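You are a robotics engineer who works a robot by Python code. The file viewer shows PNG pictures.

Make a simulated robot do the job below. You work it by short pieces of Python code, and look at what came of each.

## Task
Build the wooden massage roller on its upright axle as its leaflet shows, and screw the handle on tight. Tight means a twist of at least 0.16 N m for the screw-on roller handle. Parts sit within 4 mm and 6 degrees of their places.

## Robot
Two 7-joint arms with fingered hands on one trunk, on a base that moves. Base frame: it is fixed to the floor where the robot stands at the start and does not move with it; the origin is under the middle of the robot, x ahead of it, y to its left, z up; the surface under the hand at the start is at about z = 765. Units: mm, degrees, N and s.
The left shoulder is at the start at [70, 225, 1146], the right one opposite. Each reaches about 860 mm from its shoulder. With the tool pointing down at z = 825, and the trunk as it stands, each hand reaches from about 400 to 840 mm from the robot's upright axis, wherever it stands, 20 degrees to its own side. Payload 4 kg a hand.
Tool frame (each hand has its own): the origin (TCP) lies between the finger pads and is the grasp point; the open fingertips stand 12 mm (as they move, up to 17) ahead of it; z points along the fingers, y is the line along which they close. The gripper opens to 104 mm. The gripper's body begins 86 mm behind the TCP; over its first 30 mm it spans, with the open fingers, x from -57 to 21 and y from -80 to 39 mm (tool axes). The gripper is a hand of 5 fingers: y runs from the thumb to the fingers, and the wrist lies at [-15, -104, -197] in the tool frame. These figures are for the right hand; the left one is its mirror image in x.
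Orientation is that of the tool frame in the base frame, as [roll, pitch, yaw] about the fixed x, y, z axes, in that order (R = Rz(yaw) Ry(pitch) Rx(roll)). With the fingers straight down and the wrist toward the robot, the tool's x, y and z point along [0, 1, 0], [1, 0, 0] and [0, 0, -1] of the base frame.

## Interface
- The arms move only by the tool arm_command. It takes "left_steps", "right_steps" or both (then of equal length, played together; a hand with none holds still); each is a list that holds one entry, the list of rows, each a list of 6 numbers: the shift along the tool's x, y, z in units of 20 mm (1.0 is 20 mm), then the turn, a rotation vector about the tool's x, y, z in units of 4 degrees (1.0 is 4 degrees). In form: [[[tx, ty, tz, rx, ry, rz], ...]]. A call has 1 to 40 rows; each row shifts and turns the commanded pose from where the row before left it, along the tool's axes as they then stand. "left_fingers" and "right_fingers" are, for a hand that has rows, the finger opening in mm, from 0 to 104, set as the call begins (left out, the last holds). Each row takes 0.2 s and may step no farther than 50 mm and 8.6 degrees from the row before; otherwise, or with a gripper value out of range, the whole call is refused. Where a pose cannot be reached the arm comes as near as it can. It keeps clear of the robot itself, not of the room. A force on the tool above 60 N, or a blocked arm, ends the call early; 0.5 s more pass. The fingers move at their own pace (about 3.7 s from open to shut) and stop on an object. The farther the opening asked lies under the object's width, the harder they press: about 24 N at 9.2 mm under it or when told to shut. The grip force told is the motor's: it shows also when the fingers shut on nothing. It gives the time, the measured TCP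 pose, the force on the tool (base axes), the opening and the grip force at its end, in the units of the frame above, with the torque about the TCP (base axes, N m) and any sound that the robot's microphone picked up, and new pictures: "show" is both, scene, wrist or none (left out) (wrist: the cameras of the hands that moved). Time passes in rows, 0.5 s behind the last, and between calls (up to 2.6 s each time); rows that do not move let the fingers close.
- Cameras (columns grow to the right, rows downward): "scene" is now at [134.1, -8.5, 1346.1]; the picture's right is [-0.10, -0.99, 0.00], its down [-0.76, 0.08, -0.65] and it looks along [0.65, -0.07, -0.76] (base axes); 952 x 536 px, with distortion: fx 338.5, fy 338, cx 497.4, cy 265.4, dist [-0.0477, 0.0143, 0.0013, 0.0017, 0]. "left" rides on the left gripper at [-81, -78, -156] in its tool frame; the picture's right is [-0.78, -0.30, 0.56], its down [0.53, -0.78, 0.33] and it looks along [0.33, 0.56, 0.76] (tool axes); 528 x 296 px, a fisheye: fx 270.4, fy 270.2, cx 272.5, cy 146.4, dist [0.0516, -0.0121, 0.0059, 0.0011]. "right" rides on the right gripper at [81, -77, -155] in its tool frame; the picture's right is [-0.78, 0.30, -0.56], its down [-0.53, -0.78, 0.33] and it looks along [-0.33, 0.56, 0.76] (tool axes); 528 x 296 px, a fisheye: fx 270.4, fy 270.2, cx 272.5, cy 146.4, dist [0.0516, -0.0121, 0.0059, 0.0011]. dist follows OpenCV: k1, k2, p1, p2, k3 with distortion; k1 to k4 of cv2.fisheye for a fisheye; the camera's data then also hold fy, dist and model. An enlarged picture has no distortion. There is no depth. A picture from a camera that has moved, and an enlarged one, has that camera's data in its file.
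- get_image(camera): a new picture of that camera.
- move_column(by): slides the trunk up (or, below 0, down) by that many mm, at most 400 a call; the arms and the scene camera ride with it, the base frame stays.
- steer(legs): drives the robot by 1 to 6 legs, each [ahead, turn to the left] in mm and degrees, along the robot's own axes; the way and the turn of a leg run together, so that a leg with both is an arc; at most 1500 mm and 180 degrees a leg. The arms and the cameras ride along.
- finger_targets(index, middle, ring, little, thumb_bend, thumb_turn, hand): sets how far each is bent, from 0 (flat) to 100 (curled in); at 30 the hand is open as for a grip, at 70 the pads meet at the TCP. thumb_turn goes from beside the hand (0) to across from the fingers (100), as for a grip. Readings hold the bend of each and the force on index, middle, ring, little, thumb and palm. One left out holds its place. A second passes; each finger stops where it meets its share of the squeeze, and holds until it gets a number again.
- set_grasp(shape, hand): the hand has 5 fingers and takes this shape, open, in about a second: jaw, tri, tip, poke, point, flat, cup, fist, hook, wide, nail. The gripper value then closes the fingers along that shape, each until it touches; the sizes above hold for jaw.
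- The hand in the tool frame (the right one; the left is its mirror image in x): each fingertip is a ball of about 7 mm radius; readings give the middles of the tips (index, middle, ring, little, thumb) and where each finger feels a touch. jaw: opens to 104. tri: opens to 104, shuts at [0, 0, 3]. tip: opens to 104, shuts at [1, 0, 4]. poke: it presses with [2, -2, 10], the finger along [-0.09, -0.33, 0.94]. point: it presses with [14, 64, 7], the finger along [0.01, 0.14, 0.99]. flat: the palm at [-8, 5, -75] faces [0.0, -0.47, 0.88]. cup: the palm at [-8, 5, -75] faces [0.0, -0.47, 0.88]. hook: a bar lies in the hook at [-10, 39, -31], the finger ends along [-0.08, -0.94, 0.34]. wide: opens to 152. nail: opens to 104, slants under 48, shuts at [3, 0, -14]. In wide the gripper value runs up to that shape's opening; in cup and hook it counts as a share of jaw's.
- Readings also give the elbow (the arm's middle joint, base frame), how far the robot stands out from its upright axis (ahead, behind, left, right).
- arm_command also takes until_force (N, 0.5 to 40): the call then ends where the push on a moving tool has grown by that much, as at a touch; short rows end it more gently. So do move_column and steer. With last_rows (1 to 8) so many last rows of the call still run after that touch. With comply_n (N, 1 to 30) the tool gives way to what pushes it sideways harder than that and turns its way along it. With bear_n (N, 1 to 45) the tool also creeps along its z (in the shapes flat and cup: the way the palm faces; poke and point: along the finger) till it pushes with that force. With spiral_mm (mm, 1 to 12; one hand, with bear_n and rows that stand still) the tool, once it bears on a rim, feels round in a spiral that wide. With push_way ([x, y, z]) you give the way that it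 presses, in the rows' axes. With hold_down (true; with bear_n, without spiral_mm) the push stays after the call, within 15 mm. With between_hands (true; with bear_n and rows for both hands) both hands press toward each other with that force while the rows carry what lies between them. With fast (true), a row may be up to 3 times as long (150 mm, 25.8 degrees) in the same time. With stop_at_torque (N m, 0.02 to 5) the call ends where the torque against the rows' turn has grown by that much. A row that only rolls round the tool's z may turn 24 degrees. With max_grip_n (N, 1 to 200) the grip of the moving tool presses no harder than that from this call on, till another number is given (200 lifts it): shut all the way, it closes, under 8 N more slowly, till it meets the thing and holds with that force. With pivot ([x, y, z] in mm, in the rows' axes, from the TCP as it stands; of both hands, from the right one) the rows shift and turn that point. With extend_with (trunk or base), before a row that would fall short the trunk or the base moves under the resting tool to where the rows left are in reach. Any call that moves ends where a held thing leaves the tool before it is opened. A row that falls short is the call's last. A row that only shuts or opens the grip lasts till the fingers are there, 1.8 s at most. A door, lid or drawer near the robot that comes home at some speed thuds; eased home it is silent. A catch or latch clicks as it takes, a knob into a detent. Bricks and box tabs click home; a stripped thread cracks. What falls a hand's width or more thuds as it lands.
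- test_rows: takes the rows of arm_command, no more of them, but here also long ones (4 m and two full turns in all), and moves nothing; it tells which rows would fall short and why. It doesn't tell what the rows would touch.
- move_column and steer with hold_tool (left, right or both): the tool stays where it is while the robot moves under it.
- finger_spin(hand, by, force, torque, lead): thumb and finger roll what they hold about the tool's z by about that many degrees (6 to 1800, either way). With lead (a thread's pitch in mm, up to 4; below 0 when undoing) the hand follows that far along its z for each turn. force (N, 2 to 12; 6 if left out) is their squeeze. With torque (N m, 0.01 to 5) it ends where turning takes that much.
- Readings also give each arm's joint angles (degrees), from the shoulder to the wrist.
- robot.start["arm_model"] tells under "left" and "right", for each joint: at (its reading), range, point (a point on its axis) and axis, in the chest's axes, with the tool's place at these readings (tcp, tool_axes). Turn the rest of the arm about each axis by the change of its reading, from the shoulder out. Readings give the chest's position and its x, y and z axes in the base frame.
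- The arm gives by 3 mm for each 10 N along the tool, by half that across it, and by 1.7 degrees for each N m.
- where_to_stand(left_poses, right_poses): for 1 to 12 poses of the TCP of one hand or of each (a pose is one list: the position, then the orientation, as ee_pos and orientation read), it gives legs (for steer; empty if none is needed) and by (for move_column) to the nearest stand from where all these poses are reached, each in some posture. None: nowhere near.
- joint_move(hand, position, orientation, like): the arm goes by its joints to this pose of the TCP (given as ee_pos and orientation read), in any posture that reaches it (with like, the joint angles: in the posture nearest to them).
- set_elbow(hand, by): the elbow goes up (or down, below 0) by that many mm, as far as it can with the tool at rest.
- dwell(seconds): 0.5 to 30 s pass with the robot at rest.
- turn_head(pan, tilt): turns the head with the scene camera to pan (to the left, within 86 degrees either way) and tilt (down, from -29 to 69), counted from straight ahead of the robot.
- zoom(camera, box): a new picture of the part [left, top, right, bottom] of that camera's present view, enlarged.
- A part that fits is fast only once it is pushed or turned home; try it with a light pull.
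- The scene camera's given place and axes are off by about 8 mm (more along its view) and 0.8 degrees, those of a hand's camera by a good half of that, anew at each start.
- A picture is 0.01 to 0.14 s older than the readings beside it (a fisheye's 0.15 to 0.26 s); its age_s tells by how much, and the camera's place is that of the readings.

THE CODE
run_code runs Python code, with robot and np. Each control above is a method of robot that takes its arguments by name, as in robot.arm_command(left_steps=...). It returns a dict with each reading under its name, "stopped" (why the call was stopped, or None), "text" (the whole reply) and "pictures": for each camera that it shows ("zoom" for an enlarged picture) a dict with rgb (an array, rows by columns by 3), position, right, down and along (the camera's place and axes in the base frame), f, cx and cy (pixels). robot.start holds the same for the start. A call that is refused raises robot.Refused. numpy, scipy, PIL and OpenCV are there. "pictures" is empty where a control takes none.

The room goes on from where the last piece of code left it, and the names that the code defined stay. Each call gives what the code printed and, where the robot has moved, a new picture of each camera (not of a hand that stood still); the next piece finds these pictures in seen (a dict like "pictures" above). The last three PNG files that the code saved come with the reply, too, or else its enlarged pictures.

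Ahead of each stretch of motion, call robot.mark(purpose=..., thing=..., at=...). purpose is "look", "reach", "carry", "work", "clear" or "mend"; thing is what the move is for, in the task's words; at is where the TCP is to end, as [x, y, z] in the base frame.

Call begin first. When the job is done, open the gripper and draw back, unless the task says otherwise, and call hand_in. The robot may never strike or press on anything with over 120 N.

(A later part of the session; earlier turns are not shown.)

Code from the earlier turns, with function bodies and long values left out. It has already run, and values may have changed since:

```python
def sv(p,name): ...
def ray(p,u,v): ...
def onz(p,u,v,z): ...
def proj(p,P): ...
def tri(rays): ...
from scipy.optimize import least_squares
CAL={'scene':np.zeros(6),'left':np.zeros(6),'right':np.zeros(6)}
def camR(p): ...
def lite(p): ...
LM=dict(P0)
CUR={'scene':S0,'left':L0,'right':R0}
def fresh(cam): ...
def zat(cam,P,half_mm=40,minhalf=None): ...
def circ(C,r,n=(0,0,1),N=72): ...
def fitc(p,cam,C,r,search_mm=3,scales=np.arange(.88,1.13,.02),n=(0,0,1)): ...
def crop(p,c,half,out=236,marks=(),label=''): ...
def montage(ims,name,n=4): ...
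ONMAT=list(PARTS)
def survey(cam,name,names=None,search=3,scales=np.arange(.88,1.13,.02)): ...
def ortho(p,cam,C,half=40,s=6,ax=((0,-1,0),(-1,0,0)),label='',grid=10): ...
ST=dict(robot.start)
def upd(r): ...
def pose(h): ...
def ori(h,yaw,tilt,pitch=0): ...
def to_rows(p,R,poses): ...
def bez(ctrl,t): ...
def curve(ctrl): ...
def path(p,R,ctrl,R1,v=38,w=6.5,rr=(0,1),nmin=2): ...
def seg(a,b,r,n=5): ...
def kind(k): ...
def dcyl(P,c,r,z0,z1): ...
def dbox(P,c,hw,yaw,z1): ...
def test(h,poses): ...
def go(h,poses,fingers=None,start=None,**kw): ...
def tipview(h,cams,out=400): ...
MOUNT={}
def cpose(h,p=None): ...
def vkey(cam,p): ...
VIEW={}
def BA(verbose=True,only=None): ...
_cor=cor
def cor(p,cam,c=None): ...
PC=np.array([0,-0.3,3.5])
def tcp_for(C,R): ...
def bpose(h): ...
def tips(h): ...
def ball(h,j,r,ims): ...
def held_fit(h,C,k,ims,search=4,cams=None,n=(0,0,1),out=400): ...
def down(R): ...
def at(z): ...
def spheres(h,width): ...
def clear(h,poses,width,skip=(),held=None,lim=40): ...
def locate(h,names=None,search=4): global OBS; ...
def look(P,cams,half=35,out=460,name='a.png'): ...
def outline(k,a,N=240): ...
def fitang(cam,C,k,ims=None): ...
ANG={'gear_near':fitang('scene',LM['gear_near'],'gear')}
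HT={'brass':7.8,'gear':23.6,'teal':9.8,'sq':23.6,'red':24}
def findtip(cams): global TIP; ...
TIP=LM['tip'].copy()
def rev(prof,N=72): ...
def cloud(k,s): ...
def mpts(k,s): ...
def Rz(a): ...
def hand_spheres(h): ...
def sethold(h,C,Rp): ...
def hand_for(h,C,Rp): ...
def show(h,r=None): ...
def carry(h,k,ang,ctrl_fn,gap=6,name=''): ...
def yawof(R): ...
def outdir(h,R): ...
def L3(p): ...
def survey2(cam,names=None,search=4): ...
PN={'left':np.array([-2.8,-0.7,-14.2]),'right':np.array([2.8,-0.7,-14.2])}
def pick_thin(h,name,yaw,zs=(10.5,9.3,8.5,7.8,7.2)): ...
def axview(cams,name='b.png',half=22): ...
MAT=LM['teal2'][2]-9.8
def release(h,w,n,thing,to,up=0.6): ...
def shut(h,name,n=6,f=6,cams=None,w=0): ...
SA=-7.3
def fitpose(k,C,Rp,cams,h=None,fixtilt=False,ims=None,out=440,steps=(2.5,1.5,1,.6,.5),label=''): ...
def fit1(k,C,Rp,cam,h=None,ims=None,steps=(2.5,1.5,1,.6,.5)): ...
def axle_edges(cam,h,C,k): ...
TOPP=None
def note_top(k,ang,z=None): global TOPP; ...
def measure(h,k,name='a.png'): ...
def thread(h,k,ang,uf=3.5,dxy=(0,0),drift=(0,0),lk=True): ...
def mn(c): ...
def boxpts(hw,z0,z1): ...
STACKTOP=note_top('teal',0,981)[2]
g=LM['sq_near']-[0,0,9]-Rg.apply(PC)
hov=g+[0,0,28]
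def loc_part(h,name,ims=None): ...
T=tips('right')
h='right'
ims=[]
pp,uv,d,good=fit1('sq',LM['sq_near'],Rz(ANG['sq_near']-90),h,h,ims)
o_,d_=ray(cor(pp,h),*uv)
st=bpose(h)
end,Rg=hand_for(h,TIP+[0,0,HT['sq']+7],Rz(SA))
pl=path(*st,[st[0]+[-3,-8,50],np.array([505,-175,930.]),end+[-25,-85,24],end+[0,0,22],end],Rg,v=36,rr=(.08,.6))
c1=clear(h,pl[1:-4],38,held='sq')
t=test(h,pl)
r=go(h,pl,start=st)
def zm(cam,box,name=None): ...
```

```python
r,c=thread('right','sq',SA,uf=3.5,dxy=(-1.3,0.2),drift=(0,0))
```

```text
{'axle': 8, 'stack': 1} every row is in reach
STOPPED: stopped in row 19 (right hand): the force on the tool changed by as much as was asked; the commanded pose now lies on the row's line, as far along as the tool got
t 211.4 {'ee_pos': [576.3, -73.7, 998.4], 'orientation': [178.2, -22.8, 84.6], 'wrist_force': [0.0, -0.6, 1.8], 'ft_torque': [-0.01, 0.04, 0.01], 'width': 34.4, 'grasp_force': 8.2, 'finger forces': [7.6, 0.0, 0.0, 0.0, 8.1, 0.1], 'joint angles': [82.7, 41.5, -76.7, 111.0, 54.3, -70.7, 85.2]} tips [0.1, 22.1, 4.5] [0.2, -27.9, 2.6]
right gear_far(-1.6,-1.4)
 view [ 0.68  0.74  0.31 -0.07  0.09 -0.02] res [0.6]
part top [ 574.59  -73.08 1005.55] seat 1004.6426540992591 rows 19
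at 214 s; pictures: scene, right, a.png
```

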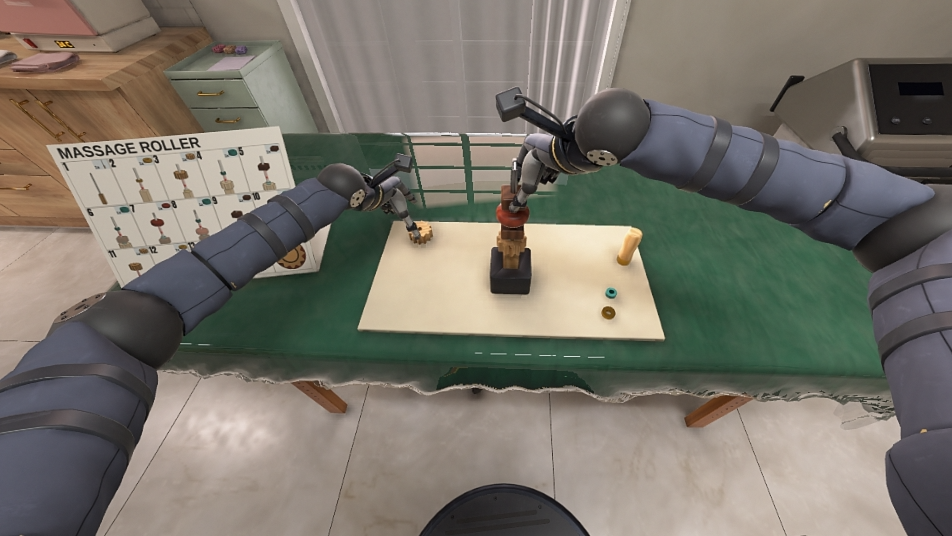

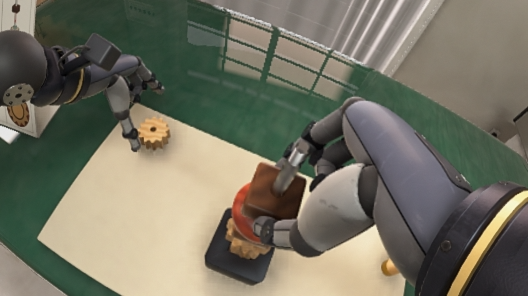

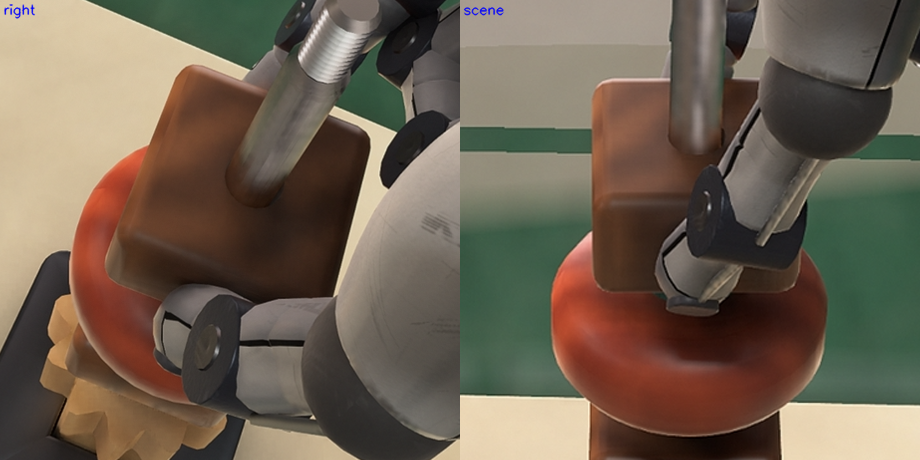

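```python
STACKTOP=1004.7; ST['right_shape']='nail'
for yaw in(-10,0,5,10,15,20,30):
    Rg=ori('right',yaw,23,0); g=np.r_[LM['teal3'][:2],MAT+8.5]-Rg.apply(PN['right'])
    print(yaw,clear('right',[(g+[0,0,90],Rg),(g+[0,0,45],Rg),(g,Rg)],34))
ST['right_shape']='tip'
```

```text
-10 {'handle': 27, 'teal3': 4, 'brass_near': -7}
0 {'handle': 30, 'teal3': 4, 'brass_near': 0}
5 {'handle': 26, 'teal3': 4, 'brass_near': 4}
10 {'handle': 20, 'teal3': 4, 'brass_near': 7}
15 {'handle': 14, 'teal3': 4, 'brass_near': 11}
20 {'handle': 8, 'teal3': 4, 'brass_near': 15}
30 {'handle': -1, 'teal3': 4, 'brass_near': 19}
at 214 s; pictures: none, as the robot has not moved
```

```python
h='right'; st=bpose(h); o=outdir(h,st[1])
Rg=ori(h,14,23,0); g=np.r_[LM['teal3'][:2],MAT+8.5]-Rg.apply(PN[h]); hov=g+[0,0,22]
st=release(h,52,1,'dark square block',st[0]+o*50,up=0.3)
r=upd(robot.set_grasp(shape='nail',hand=h))
pl=path(*st,[st[0]+o*60+[0,0,3],hov+[-8,12,110],hov],Rg,v=32,rr=(.15,.8))
c1=clear(h,pl[3:],50); t=test(h,pl); print(len(pl),clear(h,pl[:4],75),c1,t); assert mn(c1)>10 and t.startswith('every')
robot.mark(purpose='reach',thing='teal spacer',at=L3(g))
r=go(h,pl,33,start=st); show(h,r)
locate('scene');locate(h); findtip(['scene']); STACKTOP=note_top('sq',SA)[2]
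ims=[];fitpose('sq',TOPP[1],Rz(SA),('scene',),fixtilt=True,ims=ims); print(bpose(h)[0],hov)
pp=zat('scene',[574,-73,950],110); ims.append(crop(pp,(476,268),268,440)); montage(ims,'b.png')
```

```text
t 216.6 {'ee_pos': [576.5, -73.6, 997.8], 'orientation': [178.0, -22.7, 84.6], 'wrist_force': [0.8, 0.7, -0.5], 'ft_torque': [0.0, -0.01, 0.01], 'width': 51.8, 'grasp_force': 0.1, 'finger forces': [0.0, 0.1, 0.0, 0.1, 0.0, 0.0], 'joint angles': [82.7, 41.5, -76.7, 111.0, 54.3, -70.6, 85.2]} tips [-0.8, 33.4, 4.5] [-0.1, -34.2, 2.8]
13 {'axle': 20, 'stack': 7} {'handle': 15, 'teal3': 20, 'brass_near': 20} every row is in reach
t 221.2 {'ee_pos': [512.2, -269.1, 789.3], 'orientation': [179.8, -23.0, 104.2], 'wrist_force': [-0.2, 0.2, -0.2], 'ft_torque': [0.02, -0.01, 0.03], 'width': 31.9, 'grasp_force': 0.1, 'finger forces': [0.0, 0.0, 0.0, 0.0, 0.0, 0.0], 'joint angles': [58.6, 69.9, -83.7, 101.8, 84.9, -27.4, 20.1]} tips [1.7, 22.7, -14.3] [1.7, -25.3, -14.8]
 view [-0.02  0.01 -0.07 -0.   -0.01 -0.01] res [0.1 0.2 0. ]
right teal3(1.0,-0.6) brass_near(1.1,-0.7)
 view [-0.92  0.49 -0.34 -0.02 -0.03 -0.  ] res [0.2 0.3]
 tip scene [0.04 0.22] 7.3
 tip [[ 574.24  -73.31 1063.66]]
 top sq [ 574.2   -73.61 1004.52] good 0.50
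sq  C [ 573.08  -73.39 1005.52] lean(x,y) [0. 0.] +- [0.01 0.01] ang -6.5 offs [-0.  0.] scale% [1.15]
[ 513.46 -268.27  790.96] [ 511.78 -266.05  792.85]
at 228 s; pictures: scene, right, b.png
```

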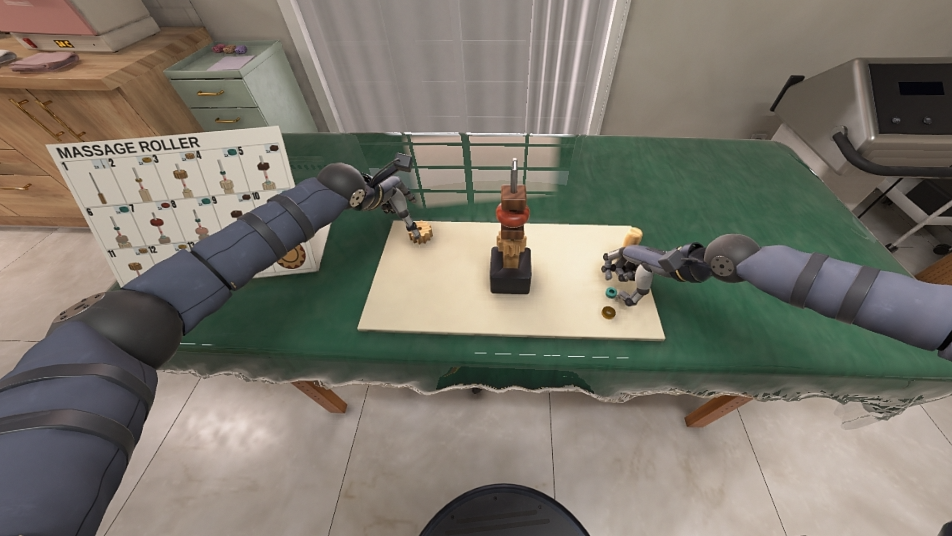

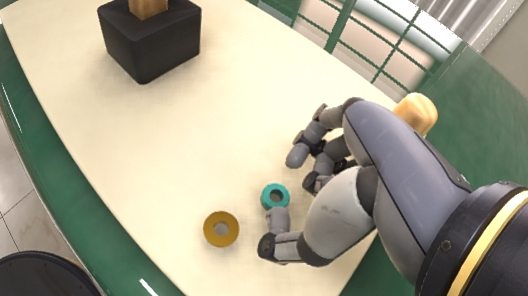

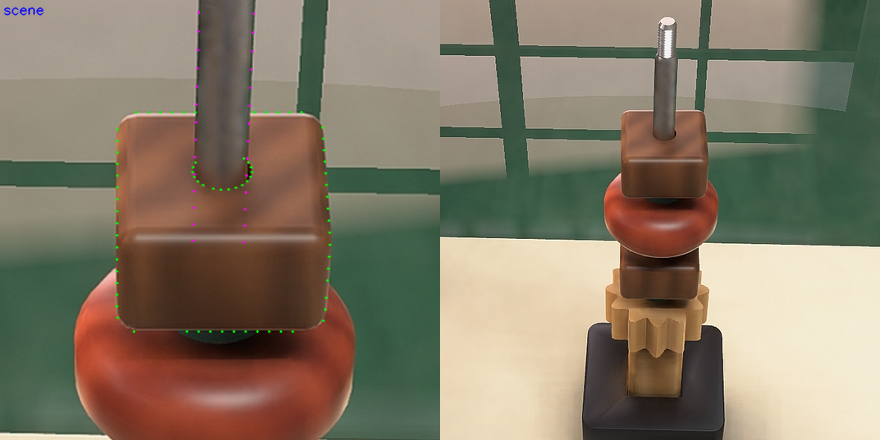

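```python
pick_thin('right','teal3',14)
ims,ps=tipview('right',['right'],440); montage(ims,'b.png')
```

```text
{'handle': 14, 'teal3': 3, 'brass_near': 10}
STOPPED: stopped in row 10 (right hand): the force on the tool changed by as much as was asked; the commanded pose now lies on the row's line, as far along as the tool got
t 232.5 {'ee_pos': [511.7, -265.4, 771.5], 'orientation': [179.8, -23.0, 104.2], 'wrist_force': [0.3, 0.0, 0.4], 'ft_torque': [0.0, -0.01, 0.01], 'width': 32.0, 'grasp_force': 0.1, 'finger forces': [0.0, 0.0, 0.1, 0.0, 0.5, 0.0], 'joint angles': [56.6, 68.5, -84.2, 100.2, 83.8, -25.3, 19.9]} tips [1.7, 22.7, -14.3] [2.0, -24.0, -15.8]
right teal3(0.4,-0.0) brass_near(0.4,-0.0)
 view [-0.37  0.04  0.06 -0.   -0.01  0.  ] res [0.1 0.1]
tips over mat [7.97 9.31] mid-C [ 1.07 -1.2 ]
at 235 s; pictures: scene, right, b.png
```

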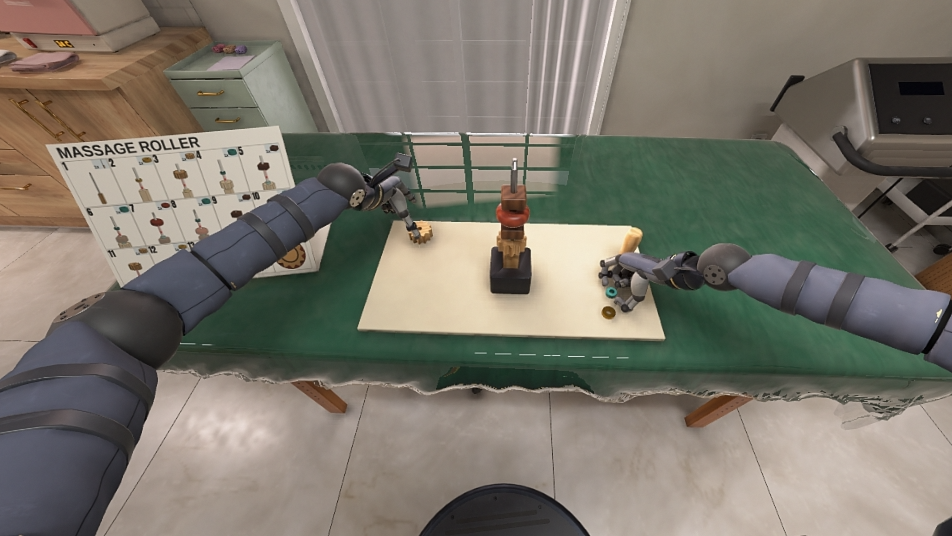

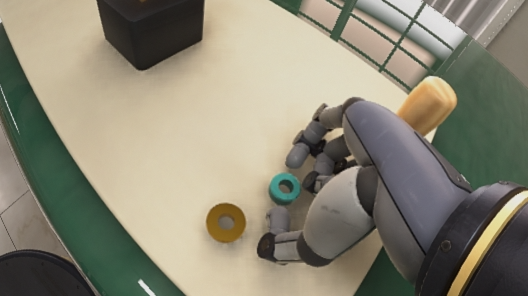

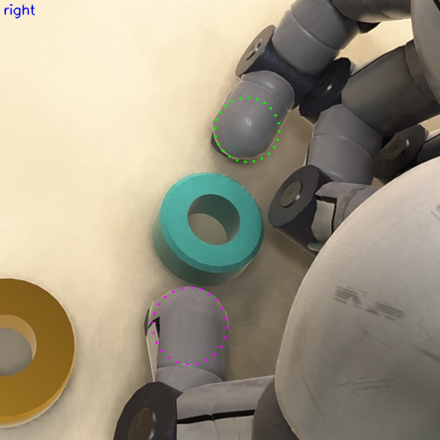

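```python
shut('right','teal3',n=4)
assert 13<ST['right_width']<20 and min(ST['right_finger forces'][0],ST['right_finger forces'][4])>3
r=carry('right','teal',8,lambda s,e:[s+[-3,6,90],e+[-25,-95,22],e+[0,0,22]],gap=7,name='teal spacer')
Ch,Rh=measure('right','teal',name='b.png')
```

```text
t 239.1 {'ee_pos': [512.3, -266.2, 771.9], 'orientation': [179.8, -23.0, 104.2], 'wrist_force': [-0.1, -0.3, 0.4], 'ft_torque': [-0.04, -0.01, -0.01], 'width': 16.2, 'grasp_force': 6.4, 'finger forces': [6.5, 0.1, 0.0, 0.1, 6.6, 0.0], 'joint angles': [56.5, 68.6, -84.3, 100.3, 83.6, -25.2, 20.1]} tips [3.5, 15.0, -13.7] [3.3, -17.5, -15.2]
right brass_near(0.6,-0.3)
 view [-0.51  0.21 -0.14 -0.01 -0.02  0.  ] res [0.1]
 view [-0.03  0.03 -0.06 -0.01 -0.01 -0.01] res [0.2 0.1]
teal  C [ 511.56 -268.59  787.13] lean(x,y) [ 0.96 -0.01] +- [0.66 0.58] ang -0.0 offs [-0.01  0.07 -0.01 -0.01] scale% [1.05 1.23]
 hold [  3.98  -0.57 -15.55]
tips [[ 526.6  -264.55  785.28]
 [ 495.25 -273.16  786.51]] moved [-0.26  0.51  0.18]
15 {'axle': 7, 'handle': 15, 'brass_near': 30} every row is in reach
t 246.8 {'ee_pos': [575.4, -70.0, 1064.8], 'orientation': [178.9, -22.5, 112.6], 'wrist_force': [1.1, 0.3, 0.3], 'ft_torque': [-0.03, 0.0, 0.0], 'width': 16.8, 'grasp_force': 6.3, 'finger forces': [7.3, 0.1, 0.0, 0.1, 7.3, 0.0], 'joint angles': [90.1, 41.7, -73.6, 98.1, 86.3, -63.4, 42.5]} tips [3.5, 15.0, -13.7] [2.1, -17.4, -15.2]
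 view [ 0.01  0.02  0.02 -0.01  0.   -0.01] res [0.1 0.1]
right gear_far(-0.1,0.7)
 view [ 0.06 -0.27 -0.    0.03  0.01  0.01] res [0.2]
teal  C [ 576.44  -74.   1079.44] lean(x,y) [-0.51  0.25] +- [0.62 0.58] ang 8.0 offs [-0.04 -0.1   0.02  0.01] scale% [1.05 1.41]
 hold [  3.62  -0.76 -15.47]
  stack top good 0.41
  axle edge -1 -0.20 mm score 4.8 n 25
  v [-0.05  0.06 -0.44  0.03  0.02  0.02] res [ 0.2 -0.2  0.3  0.3  0.2 -0.6  0.  -0.3  0.5 -0.1] good 0.66 0.62
 top-TIP [ 1.79 -0.82 15.95] bottom-TIP [ 1.87 -0.86  6.15] hand-ee [ 0.63 -1.34 -0.84]
at 252 s; pictures: scene, right, a.png, b.png
```

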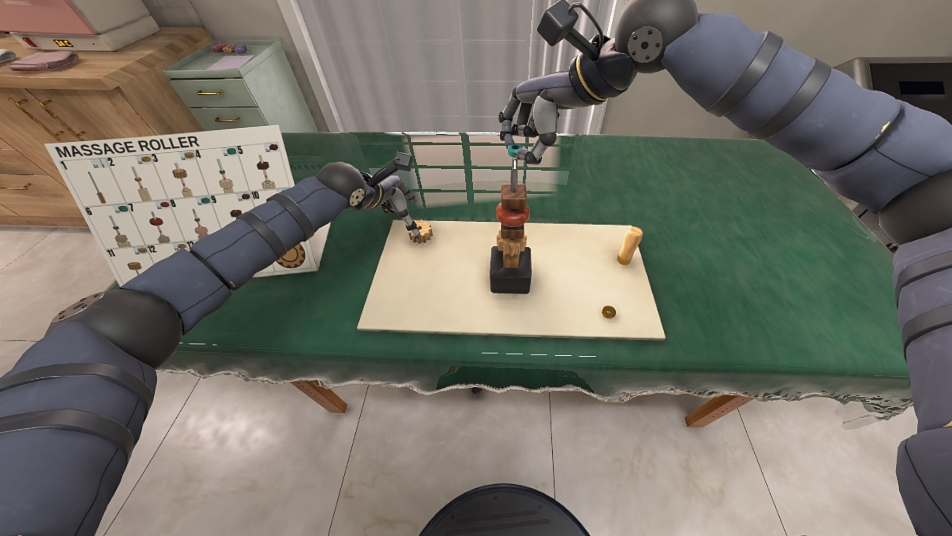

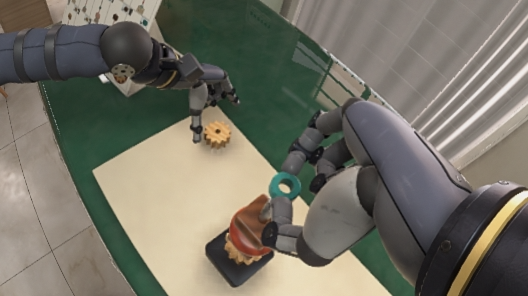

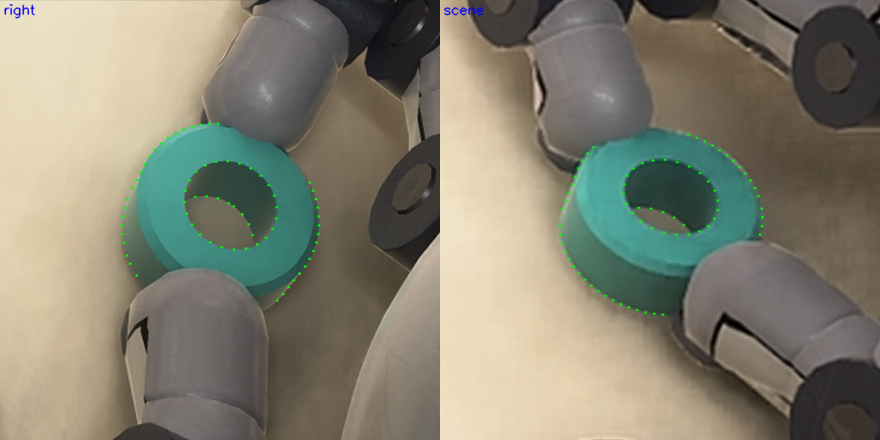

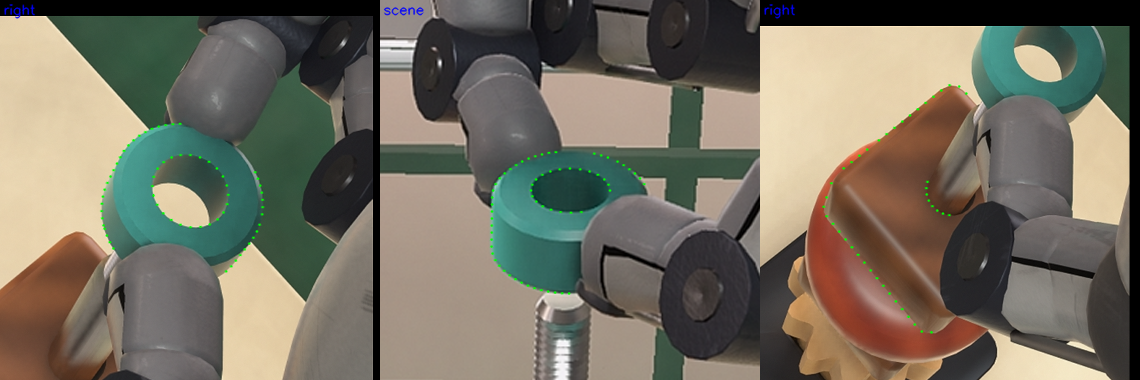

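```python
r,c=thread('right','teal',None,uf=3.0,dxy=(0.3,-0.1),drift=(0,-0.3))
```

```text
{'axle': 1, 'stack': -4} every row is in reach
STOPPED: stopped in row 18 (right hand): the force on the tool changed by as much as was asked; the commanded pose now lies on the row's line, as far along as the tool got
t 259.3 {'ee_pos': [572.7, -69.5, 998.6], 'orientation': [179.5, -22.7, 112.2], 'wrist_force': [-0.1, -0.5, 0.6], 'ft_torque': [0.05, 0.05, 0.0], 'width': 16.0, 'grasp_force': 5.8, 'finger forces': [7.2, 0.0, 0.0, 0.0, 7.4, 0.0], 'joint angles': [83.1, 43.0, -75.6, 100.5, 80.7, -57.8, 43.3]} tips [3.5, 15.0, -13.7] [2.1, -17.4, -15.2]
right gear_far(-0.9,-1.0)
 view [ 0.38  0.48  0.13 -0.05  0.04 -0.  ] res [0.4]
part top [ 573.71  -72.34 1014.64] seat 1014.4246259152565 rows 18
at 262 s; pictures: scene, right, a.png
```

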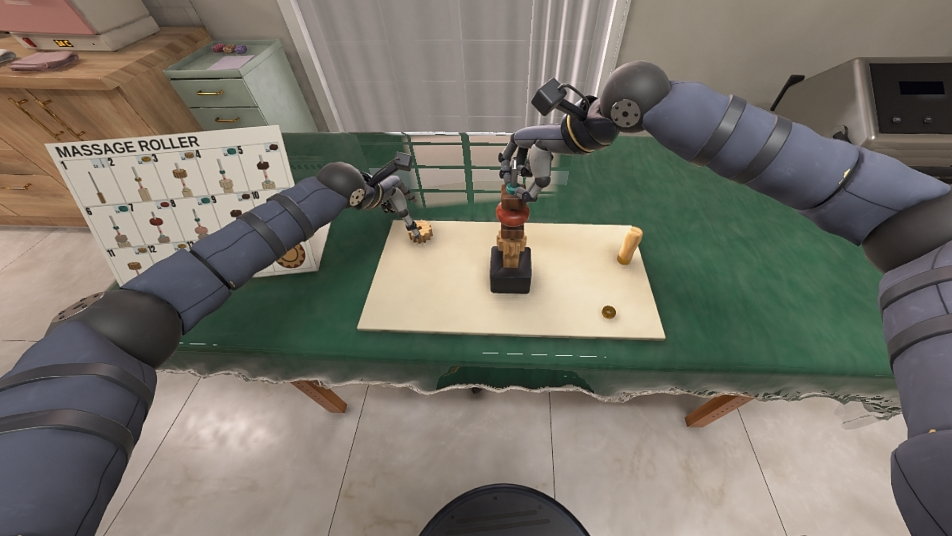

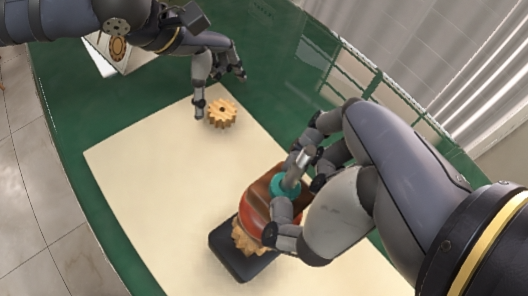

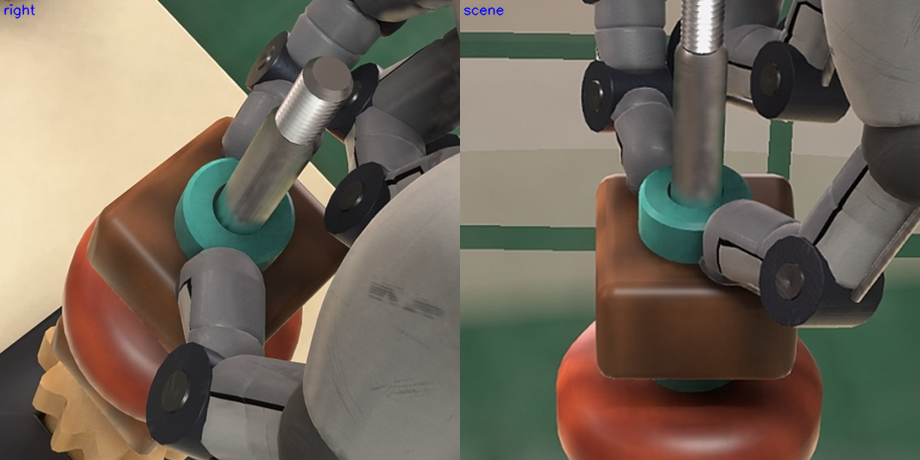

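```python
h='right'; st=bpose(h); o=outdir(h,st[1])
Rg=ori(h,15,23,0); g=np.r_[LM['brass_near'][:2],MAT+8.5]-Rg.apply(PN[h]); hov=g+[0,0,24]
s2=(st[0]+[0,0,1.2],st[1]); pl=path(*s2,[s2[0]+o*35+[0,0,18],np.array([520,-190,985.]),hov+[0,5,80],hov],Rg,v=34,rr=(.2,.9))
c1=clear(h,pl[3:],36); t=test(h,pl); print(len(pl),clear(h,pl[:4],36),c1,t); assert mn(c1)>10 and t.startswith('every')
st=release(h,36,2,'teal spacer',st[0]+o*40+[0,0,10],up=1.2)
robot.mark(purpose='reach',thing='brass washer',at=L3(g))
r=go(h,pl,start=st); show(h,r)
h='left'; locate(h); st=bpose(h)
Rg=ori('left',7.2,23,-0.6); g=LM['gear_far']-[0,0,9]-Rg.apply(PC)
pl=path(*st,[g+[0,0,20],g],Rg,v=11); t=test(h,pl); assert t.startswith('every')
robot.mark(purpose='reach',thing='ribbed wooden wheel',at=L3(g))
r=go(h,pl,67,start=st); show(h,r)
locate(h); T=tips(h); print(T,T.mean(0)-LM['gear_far'])
locate('scene'); findtip(['scene']); STACKTOP=note_top('teal',0,1014.4)[2]
ims,ps=tipview(h,[h],440); montage(ims,'b.png')
```

```text
13 {'axle': 12, 'stack': 4} {'stack': 37, 'brass_near': 18} every row is in reach
t 265.4 {'ee_pos': [572.8, -69.8, 999.9], 'orientation': [179.4, -22.8, 112.3], 'wrist_force': [0.1, -0.5, -0.7], 'ft_torque': [-0.01, -0.02, 0.0], 'width': 24.7, 'grasp_force': 0.2, 'finger forces': [0.0, 0.1, 0.0, 0.0, 0.0, 0.0], 'joint angles': [83.2, 43.0, -75.5, 100.5, 80.8, -57.9, 43.2]} tips [3.2, 19.7, -12.2] [2.0, -22.7, -13.9]
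t 268.7 {'ee_pos': [467.8, -249.2, 794.3], 'orientation': [-179.7, -23.0, 105.2], 'wrist_force': [-0.4, -0.1, 0.0], 'ft_torque': [-0.02, 0.01, -0.01], 'width': 36.8, 'grasp_force': 0.0, 'finger forces': [0.0, 0.1, 0.0, 0.0, 0.1, 0.0], 'joint angles': [55.9, 74.3, -83.3, 112.2, 74.0, -27.1, 31.1]} tips [1.7, 25.2, -14.3] [1.8, -26.0, -14.9]
left gear_far(-0.3,-0.4)
 view [ 0.23  0.3  -0.09 -0.02  0.01 -0.  ] res [0.1]
t 272.1 {'ee_pos': [720.3, 122.2, 795.9], 'orientation': [179.2, 22.8, 96.8], 'wrist_force': [-0.1, -0.8, -1.0], 'ft_torque': [0.0, -0.04, 0.0], 'width': 69.5, 'grasp_force': 0.1, 'finger forces': [0.0, 0.1, 0.1, 0.0, 0.0, 0.1], 'joint angles': [63.8, 27.8, -74.2, 65.2, 51.7, -42.0, 58.2]} tips [0.1, 40.0, 3.8] [-0.2, -41.0, 3.0]
left gear_far(-0.7,0.6)
 view [ 0.64 -0.49  0.09  0.02  0.02 -0.  ] res [0.2]
[[760.27 123.69 793.31]
 [679.88 113.74 793.14]] [-0.48  0.17 -7.87]
 view [ 0.    0.03  0.02 -0.01  0.   -0.  ] res [0.1 0. ]
 tip scene [0.11 0.09] 7.4
 tip [[ 574.08  -73.4  1063.66]]
 top teal [ 574.12  -73.3  1013.99] good 0.77
at 272 s; pictures: scene, right, left, b.png
```

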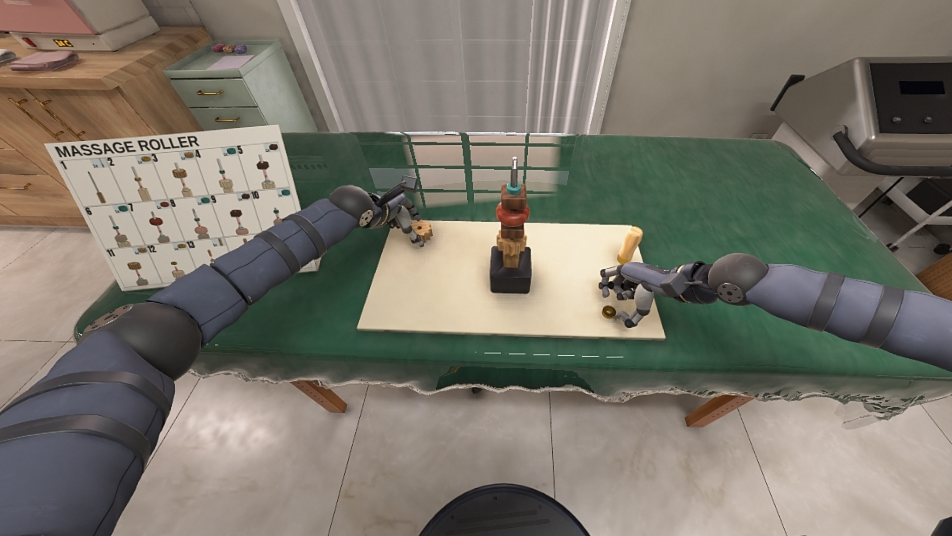

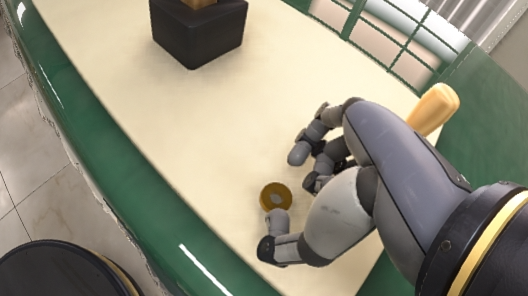

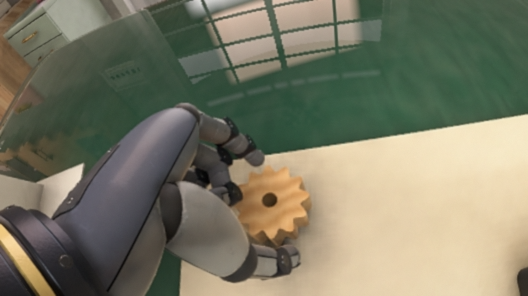

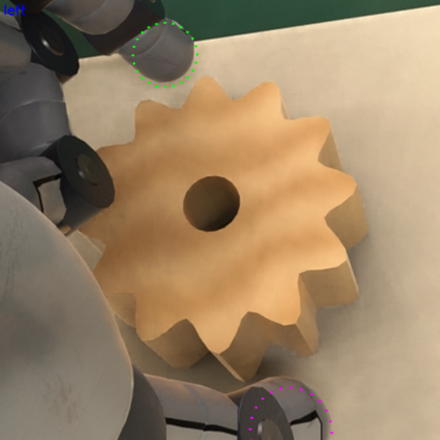

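```python
shut('left','gear_far',n=4,f=8,w=43)
assert 44<ST['left_width']<57 and min(ST['left_finger forces'][0],ST['left_finger forces'][4])>3.5
r=carry('left','gear',SA-30,lambda s,e:[s+[-3,-3,80],e+[70,90,26],e+[0,0,22]],gap=7,name='ribbed wooden wheel')
TOPP=None
Ch,Rh=measure('left','gear',name='b.png')
```

```text
t 273.7 {'ee_pos': [720.3, 122.2, 796.0], 'orientation': [179.2, 22.8, 96.8], 'wrist_force': [-0.2, -0.4, 0.3], 'ft_torque': [0.0, -0.02, 0.02], 'width': 48.5, 'grasp_force': 7.8, 'finger forces': [7.5, 0.0, 0.1, 0.0, 7.4, 0.0], 'joint angles': [63.8, 27.8, -74.2, 65.3, 51.7, -42.1, 58.2]} tips [-0.2, 31.1, 3.8] [0.1, -31.6, 3.1]
left 
 view [-0.02 -0.    0.01  0.   -0.    0.  ] res [0.]
gear  C [720.7  118.76 802.54] lean(x,y) [-0.49 -0.4 ] +- [0.32 0.32] ang -7.9 offs [-0.69  0.21  0.11 -0.01] scale% [0.08 0.01]
 hold [-4.43  0.61 -4.89]
tips [[751.   123.08 793.27]
 [688.71 115.88 793.01]] moved [0.14 0.22 1.44]
16 {'axle': 7} every row is in reach
t 277.4 {'ee_pos': [573.8, -69.3, 1088.3], 'orientation': [179.7, 23.5, 67.6], 'wrist_force': [0.3, 0.0, -0.8], 'ft_torque': [0.02, 0.01, -0.01], 'width': 48.5, 'grasp_force': 8.1, 'finger forces': [7.5, 0.0, 0.0, 0.0, 7.4, 0.0], 'joint angles': [89.6, 19.4, -68.0, 88.2, 75.6, -70.7, 53.7]} tips [-0.2, 31.1, 3.8] [0.1, -31.6, 3.1]
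 view [-0.01 -0.01  0.    0.   -0.   -0.  ] res [0.]
left Xbrass_near
gear  C [ 574.32  -72.27 1094.81] lean(x,y) [0.42 0.22] +- [0.22 0.21] ang -37.4 offs [-0.09  0.04  0.02  0.  ] scale% [ 0.93 -0.28]
 hold [-2.97  1.62 -3.53]
  v [ 0.01 -0.18 -0.06  0.01  0.   -0.  ] res [-0.  -0.1 -0. ] good 0.83 0.70
 top-TIP [ 0.49  1.08 30.99] bottom-TIP [0.32 0.99 7.39] hand-ee [-0.22 -1.18  1.92]
at 277 s; pictures: scene, left, a.png, b.png
```

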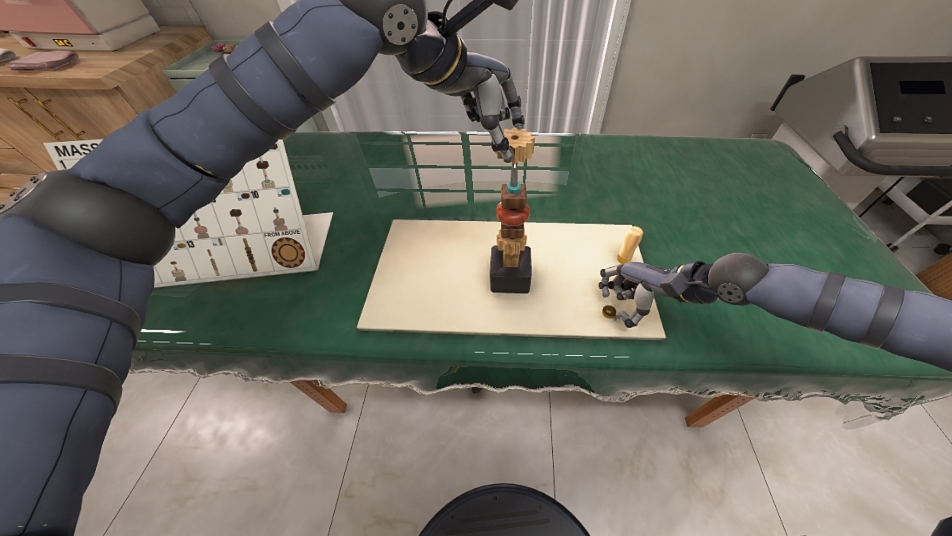

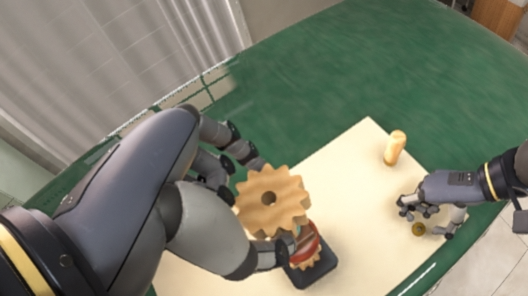

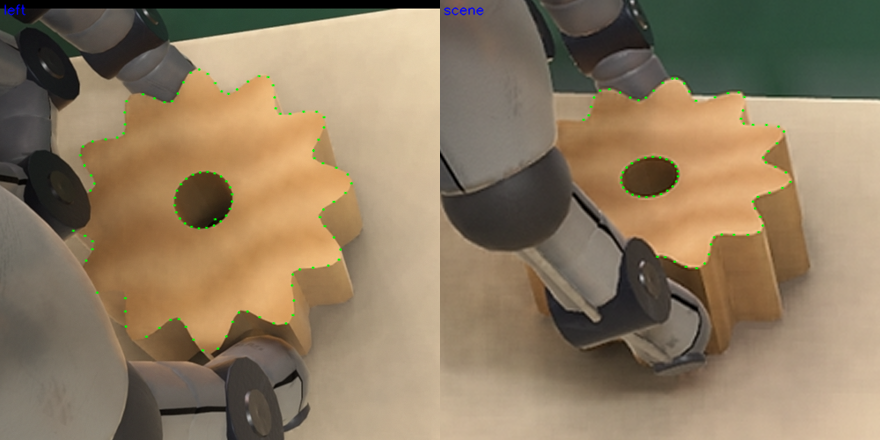

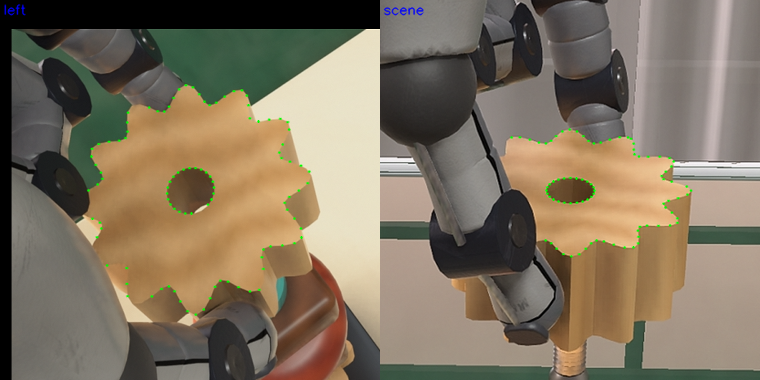

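```python
r,c=thread('left','gear',SA-30,uf=3.5,dxy=(0.9,-0.1))
```

```text
{'axle': 14, 'stack': 5} every row is in reach
STOPPED: stopped in row 17 (left hand): the force on the tool changed by as much as was asked; the commanded pose now lies on the row's line, as far along as the tool got
t 281.8 {'ee_pos': [576.7, -69.5, 1032.6], 'orientation': [179.3, 22.9, 67.3], 'wrist_force': [0.5, -0.9, 1.3], 'ft_torque': [-0.03, -0.01, -0.03], 'width': 48.3, 'grasp_force': 7.8, 'finger forces': [7.5, 0.0, 0.0, 0.1, 8.0, 0.0], 'joint angles': [83.9, 20.5, -70.4, 90.9, 70.1, -66.6, 54.6]} tips [-0.2, 31.1, 3.8] [-0.9, -32.5, 3.1]
left Xbrass_near
part top [ 576.94  -73.35 1036.49] seat 1037.8532625662642 rows 17
at 282 s; pictures: scene, left, a.png
```

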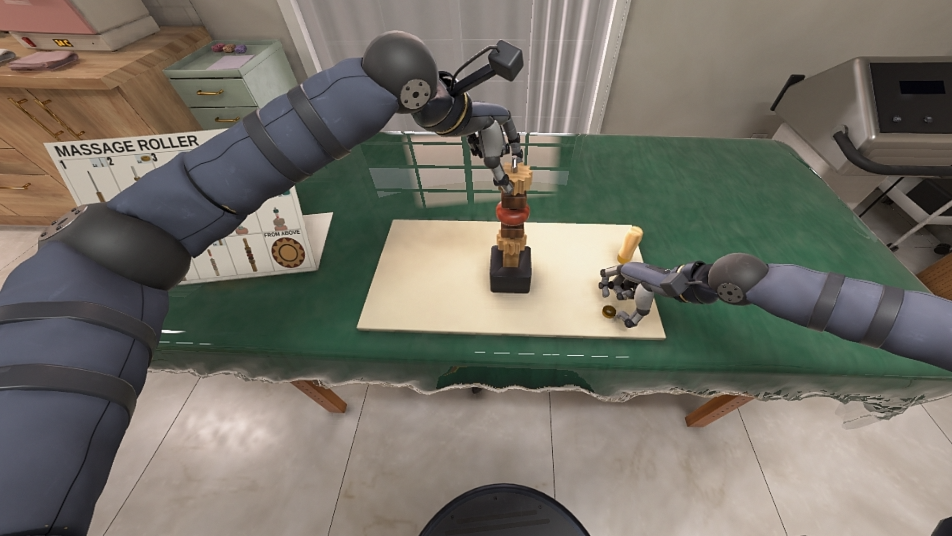

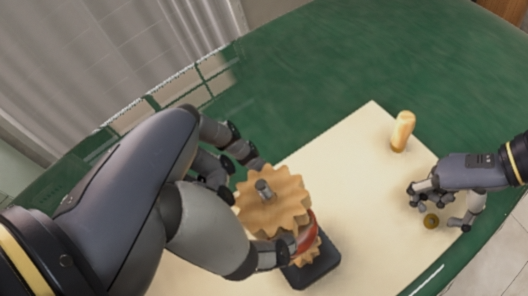

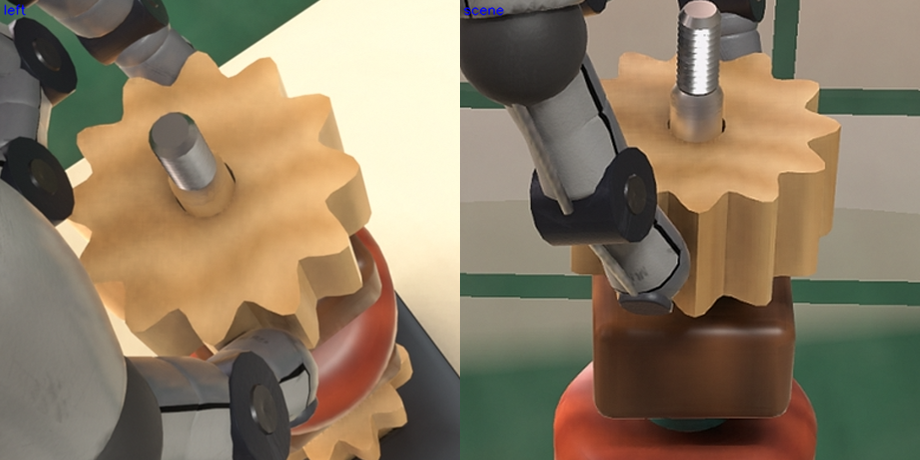

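```python
STACKTOP=1037.8; h='left'; st=bpose(h); o=outdir(h,st[1])
def simcam(h,p,R):
    q=dict(lite(CUR[h])); Rc=(R*MOUNT[h][1]).as_matrix(); q['position']=p+R.apply(MOUNT[h][0]); q['right'],q['down'],q['along']=Rc.T; return _cor(q,h,CAL[h])
park=np.array([625,75,1030.]); Rk=ori('left',-35,23,-8)
print(proj(simcam(h,park,Rk),[TIP,TIP+[0,0,30],TIP+[0,0,60],TIP-[0,0,240]]))
pl=path(*st,[st[0]+o*60+[0,0,3],park],Rk,v=28,rr=(.3,1)); t=test(h,pl); print(clear(h,pl[1:],68),t); assert t.startswith('every')
st=release(h,68,2,'ribbed wooden wheel',park,up=0.3)
r=go(h,pl,start=st); show(h,r)
locate('scene'); findtip(['scene']); STACKTOP=note_top('gear',SA)[2]; locate('right')
Rg=ori('right',15,23,0); robot.mark(purpose='reach',thing='brass washer',at=L3(np.r_[LM['brass_near'][:2],MAT+8]-Rg.apply(PN['right'])))
pick_thin('right','brass_near',15,zs=(10.5,9.3,8.5,7.8,7.2,6.6,6.0,5.4))
ims,ps=tipview('right',['right'],440); fitpose('gear',TOPP[1],Rz(SA),('scene',),fixtilt=True,ims=ims); montage(ims,'b.png')
```

```text
[[420.4   63.4 ]
 [424.02  30.33]
 [426.77  -7.9 ]
 [392.84 201.9 ]]
{'axle': 33, 'stack': 9} every row is in reach
t 283.5 {'ee_pos': [574.5, -69.1, 1031.6], 'orientation': [179.3, 22.9, 67.3], 'wrist_force': [0.4, -0.2, 0.3], 'ft_torque': [0.01, 0.01, -0.03], 'width': 67.0, 'grasp_force': 0.0, 'finger forces': [0.1, 0.0, 0.0, 0.1, 0.1, 0.0], 'joint angles': [83.8, 20.5, -70.4, 90.9, 70.1, -66.5, 54.6]} tips [-0.8, 40.7, 3.7] [-0.1, -41.6, 3.0]
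t 285.8 {'ee_pos': [624.6, 76.2, 1030.0], 'orientation': [171.2, 23.0, 51.8], 'wrist_force': [0.0, 0.9, -0.1], 'ft_torque': [-0.06, -0.01, 0.01], 'width': 67.0, 'grasp_force': 0.0, 'finger forces': [0.1, 0.0, 0.1, 0.1, 0.1, 0.1], 'joint angles': [77.0, 36.6, -61.1, 83.8, 91.2, -61.3, 12.5]} tips [-0.8, 40.7, 3.7] [-0.1, -41.6, 3.0]
 view [-0.01 -0.02  0.01  0.   -0.   -0.  ] res [0.]
 tip scene [-0.09 -0.3 ] 7.6
 tip [[ 574.62  -73.38 1063.66]]
 top gear [ 574.58  -73.39 1038.46] good 0.81
right brass_near(-0.6,1.8)
 view [ 0.49 -1.61  0.12  0.04  0.02 -0.  ] res [0.3]
{'brass_near': 4}
STOPPED: stopped in row 11 (right hand): the force on the tool changed by as much as was asked; the commanded pose now lies on the row's line, as far along as the tool got
t 288.6 {'ee_pos': [466.5, -246.0, 770.2], 'orientation': [-179.8, -23.1, 105.2], 'wrist_force': [0.1, -0.1, 0.8], 'ft_torque': [0.03, 0.01, -0.03], 'width': 36.3, 'grasp_force': 0.0, 'finger forces': [0.5, 0.1, 0.0, 0.1, 0.4, 0.0], 'joint angles': [53.6, 72.4, -84.0, 110.0, 71.6, -24.7, 31.8]} tips [1.7, 25.2, -14.3] [1.8, -26.0, -14.9]
right brass_near(0.3,-0.3)
 view [-0.27  0.29 -0.03 -0.01 -0.01  0.  ] res [0.1]
tips over mat [7.27 8.11] mid-C [ 0.84 -0.21]
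gear  C [ 575.11  -73.42 1038.1 ] lean(x,y) [ 0. -0.] +- [0.01 0.01] ang -7.1 offs [-0.  0.] scale% [-0.48]
at 289 s; pictures: scene, right, left, b.png
```

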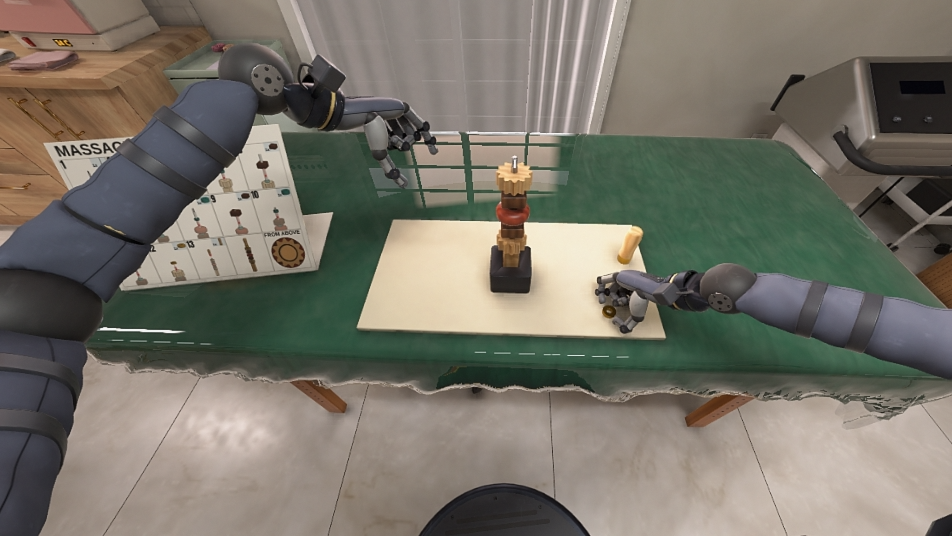

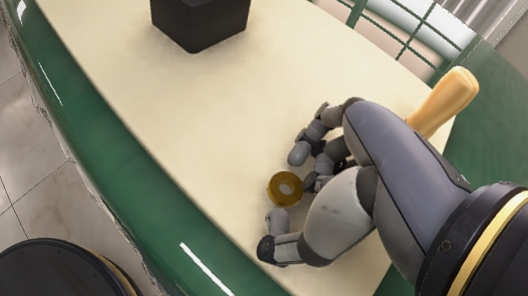

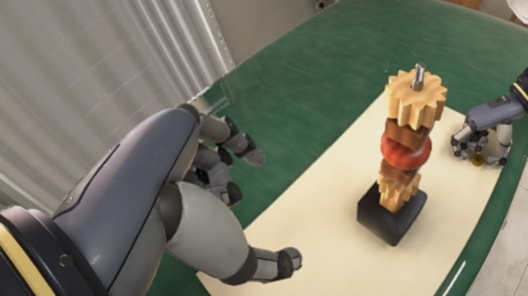

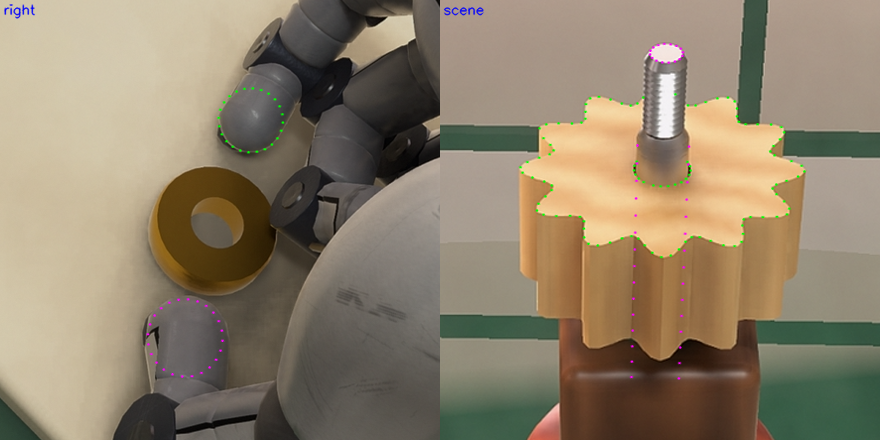

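```python
def loc_tip(cam):
    fresh(cam); pp=zat(cam,TIP,22); g=fitc(pp,cam,TIP,3.05,4,[1.0]); lm=[(TIP,camR(pp).T@ray(pp,*g['uv'])[1])]
    t=fit1(TOPP[0],TOPP[1],Rz(TOPP[2]),cam); lm.append((TOPP[1],camR(t[0]).T@ray(t[0],*t[1])[1]))
    def res(v):
        q=_cor(CUR[cam],cam,CAL[cam]+v); e=[v/np.array([1,1,1,.1,.1,.1])]
        for (P,D),s in zip(lm,(.02,.1)): x=camR(q).T@(P-q['position']); e.append((x/np.linalg.norm(x)-D)/np.radians(s))
        return np.concatenate(e)
    v=least_squares(res,np.zeros(6)).x; VIEW[vkey(cam,CUR[cam])]=v; print(' loc_tip',g['off'],round(g['score'],1),round(t[3],2),v,res(v)[6:])
    return lite(CUR[cam])
LPARK=loc_tip('left')
shut('right','brass_near',n=5); print(ST['right_touch'])
```

```text
loc_tip [-0.58  3.53] 3.9 0.71 [-0.77 -2.85 -2.2   0.08  0.01 -0.04] [ 0.12 -1.58 -0.59 -0.95  7.17  2.23]
t 290.6 {'ee_pos': [466.6, -246.1, 770.3], 'orientation': [-179.8, -23.1, 105.2], 'wrist_force': [1.0, 0.5, 0.2], 'ft_torque': [-0.04, 0.01, 0.04], 'width': 20.7, 'grasp_force': 2.9, 'finger forces': [4.4, 0.0, 0.0, 0.0, 4.3, 0.1], 'joint angles': [53.6, 72.4, -84.0, 110.0, 71.6, -24.7, 31.7]} tips [3.5, 16.3, -13.0] [2.7, -18.9, -14.8]
right 
brass  C [ 468.16 -249.71  784.75] lean(x,y) [ 0.22 -0.38] +- [0.61 0.58] ang 0.0 offs [ 0.2  -0.37  0.01  0.06] scale% [0.06 0.03]
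 hold [  2.58  -1.32 -13.81]
tips [[ 484.85 -243.93  784.28]
 [ 451.28 -254.62  785.78]] moved [ 0.19  0.34 -0.19]
[[1.0, 12.2, -12.7], None, None, None, [0.9, -14.2, -10.4]]
at 291 s; pictures: scene, right, a.png
```

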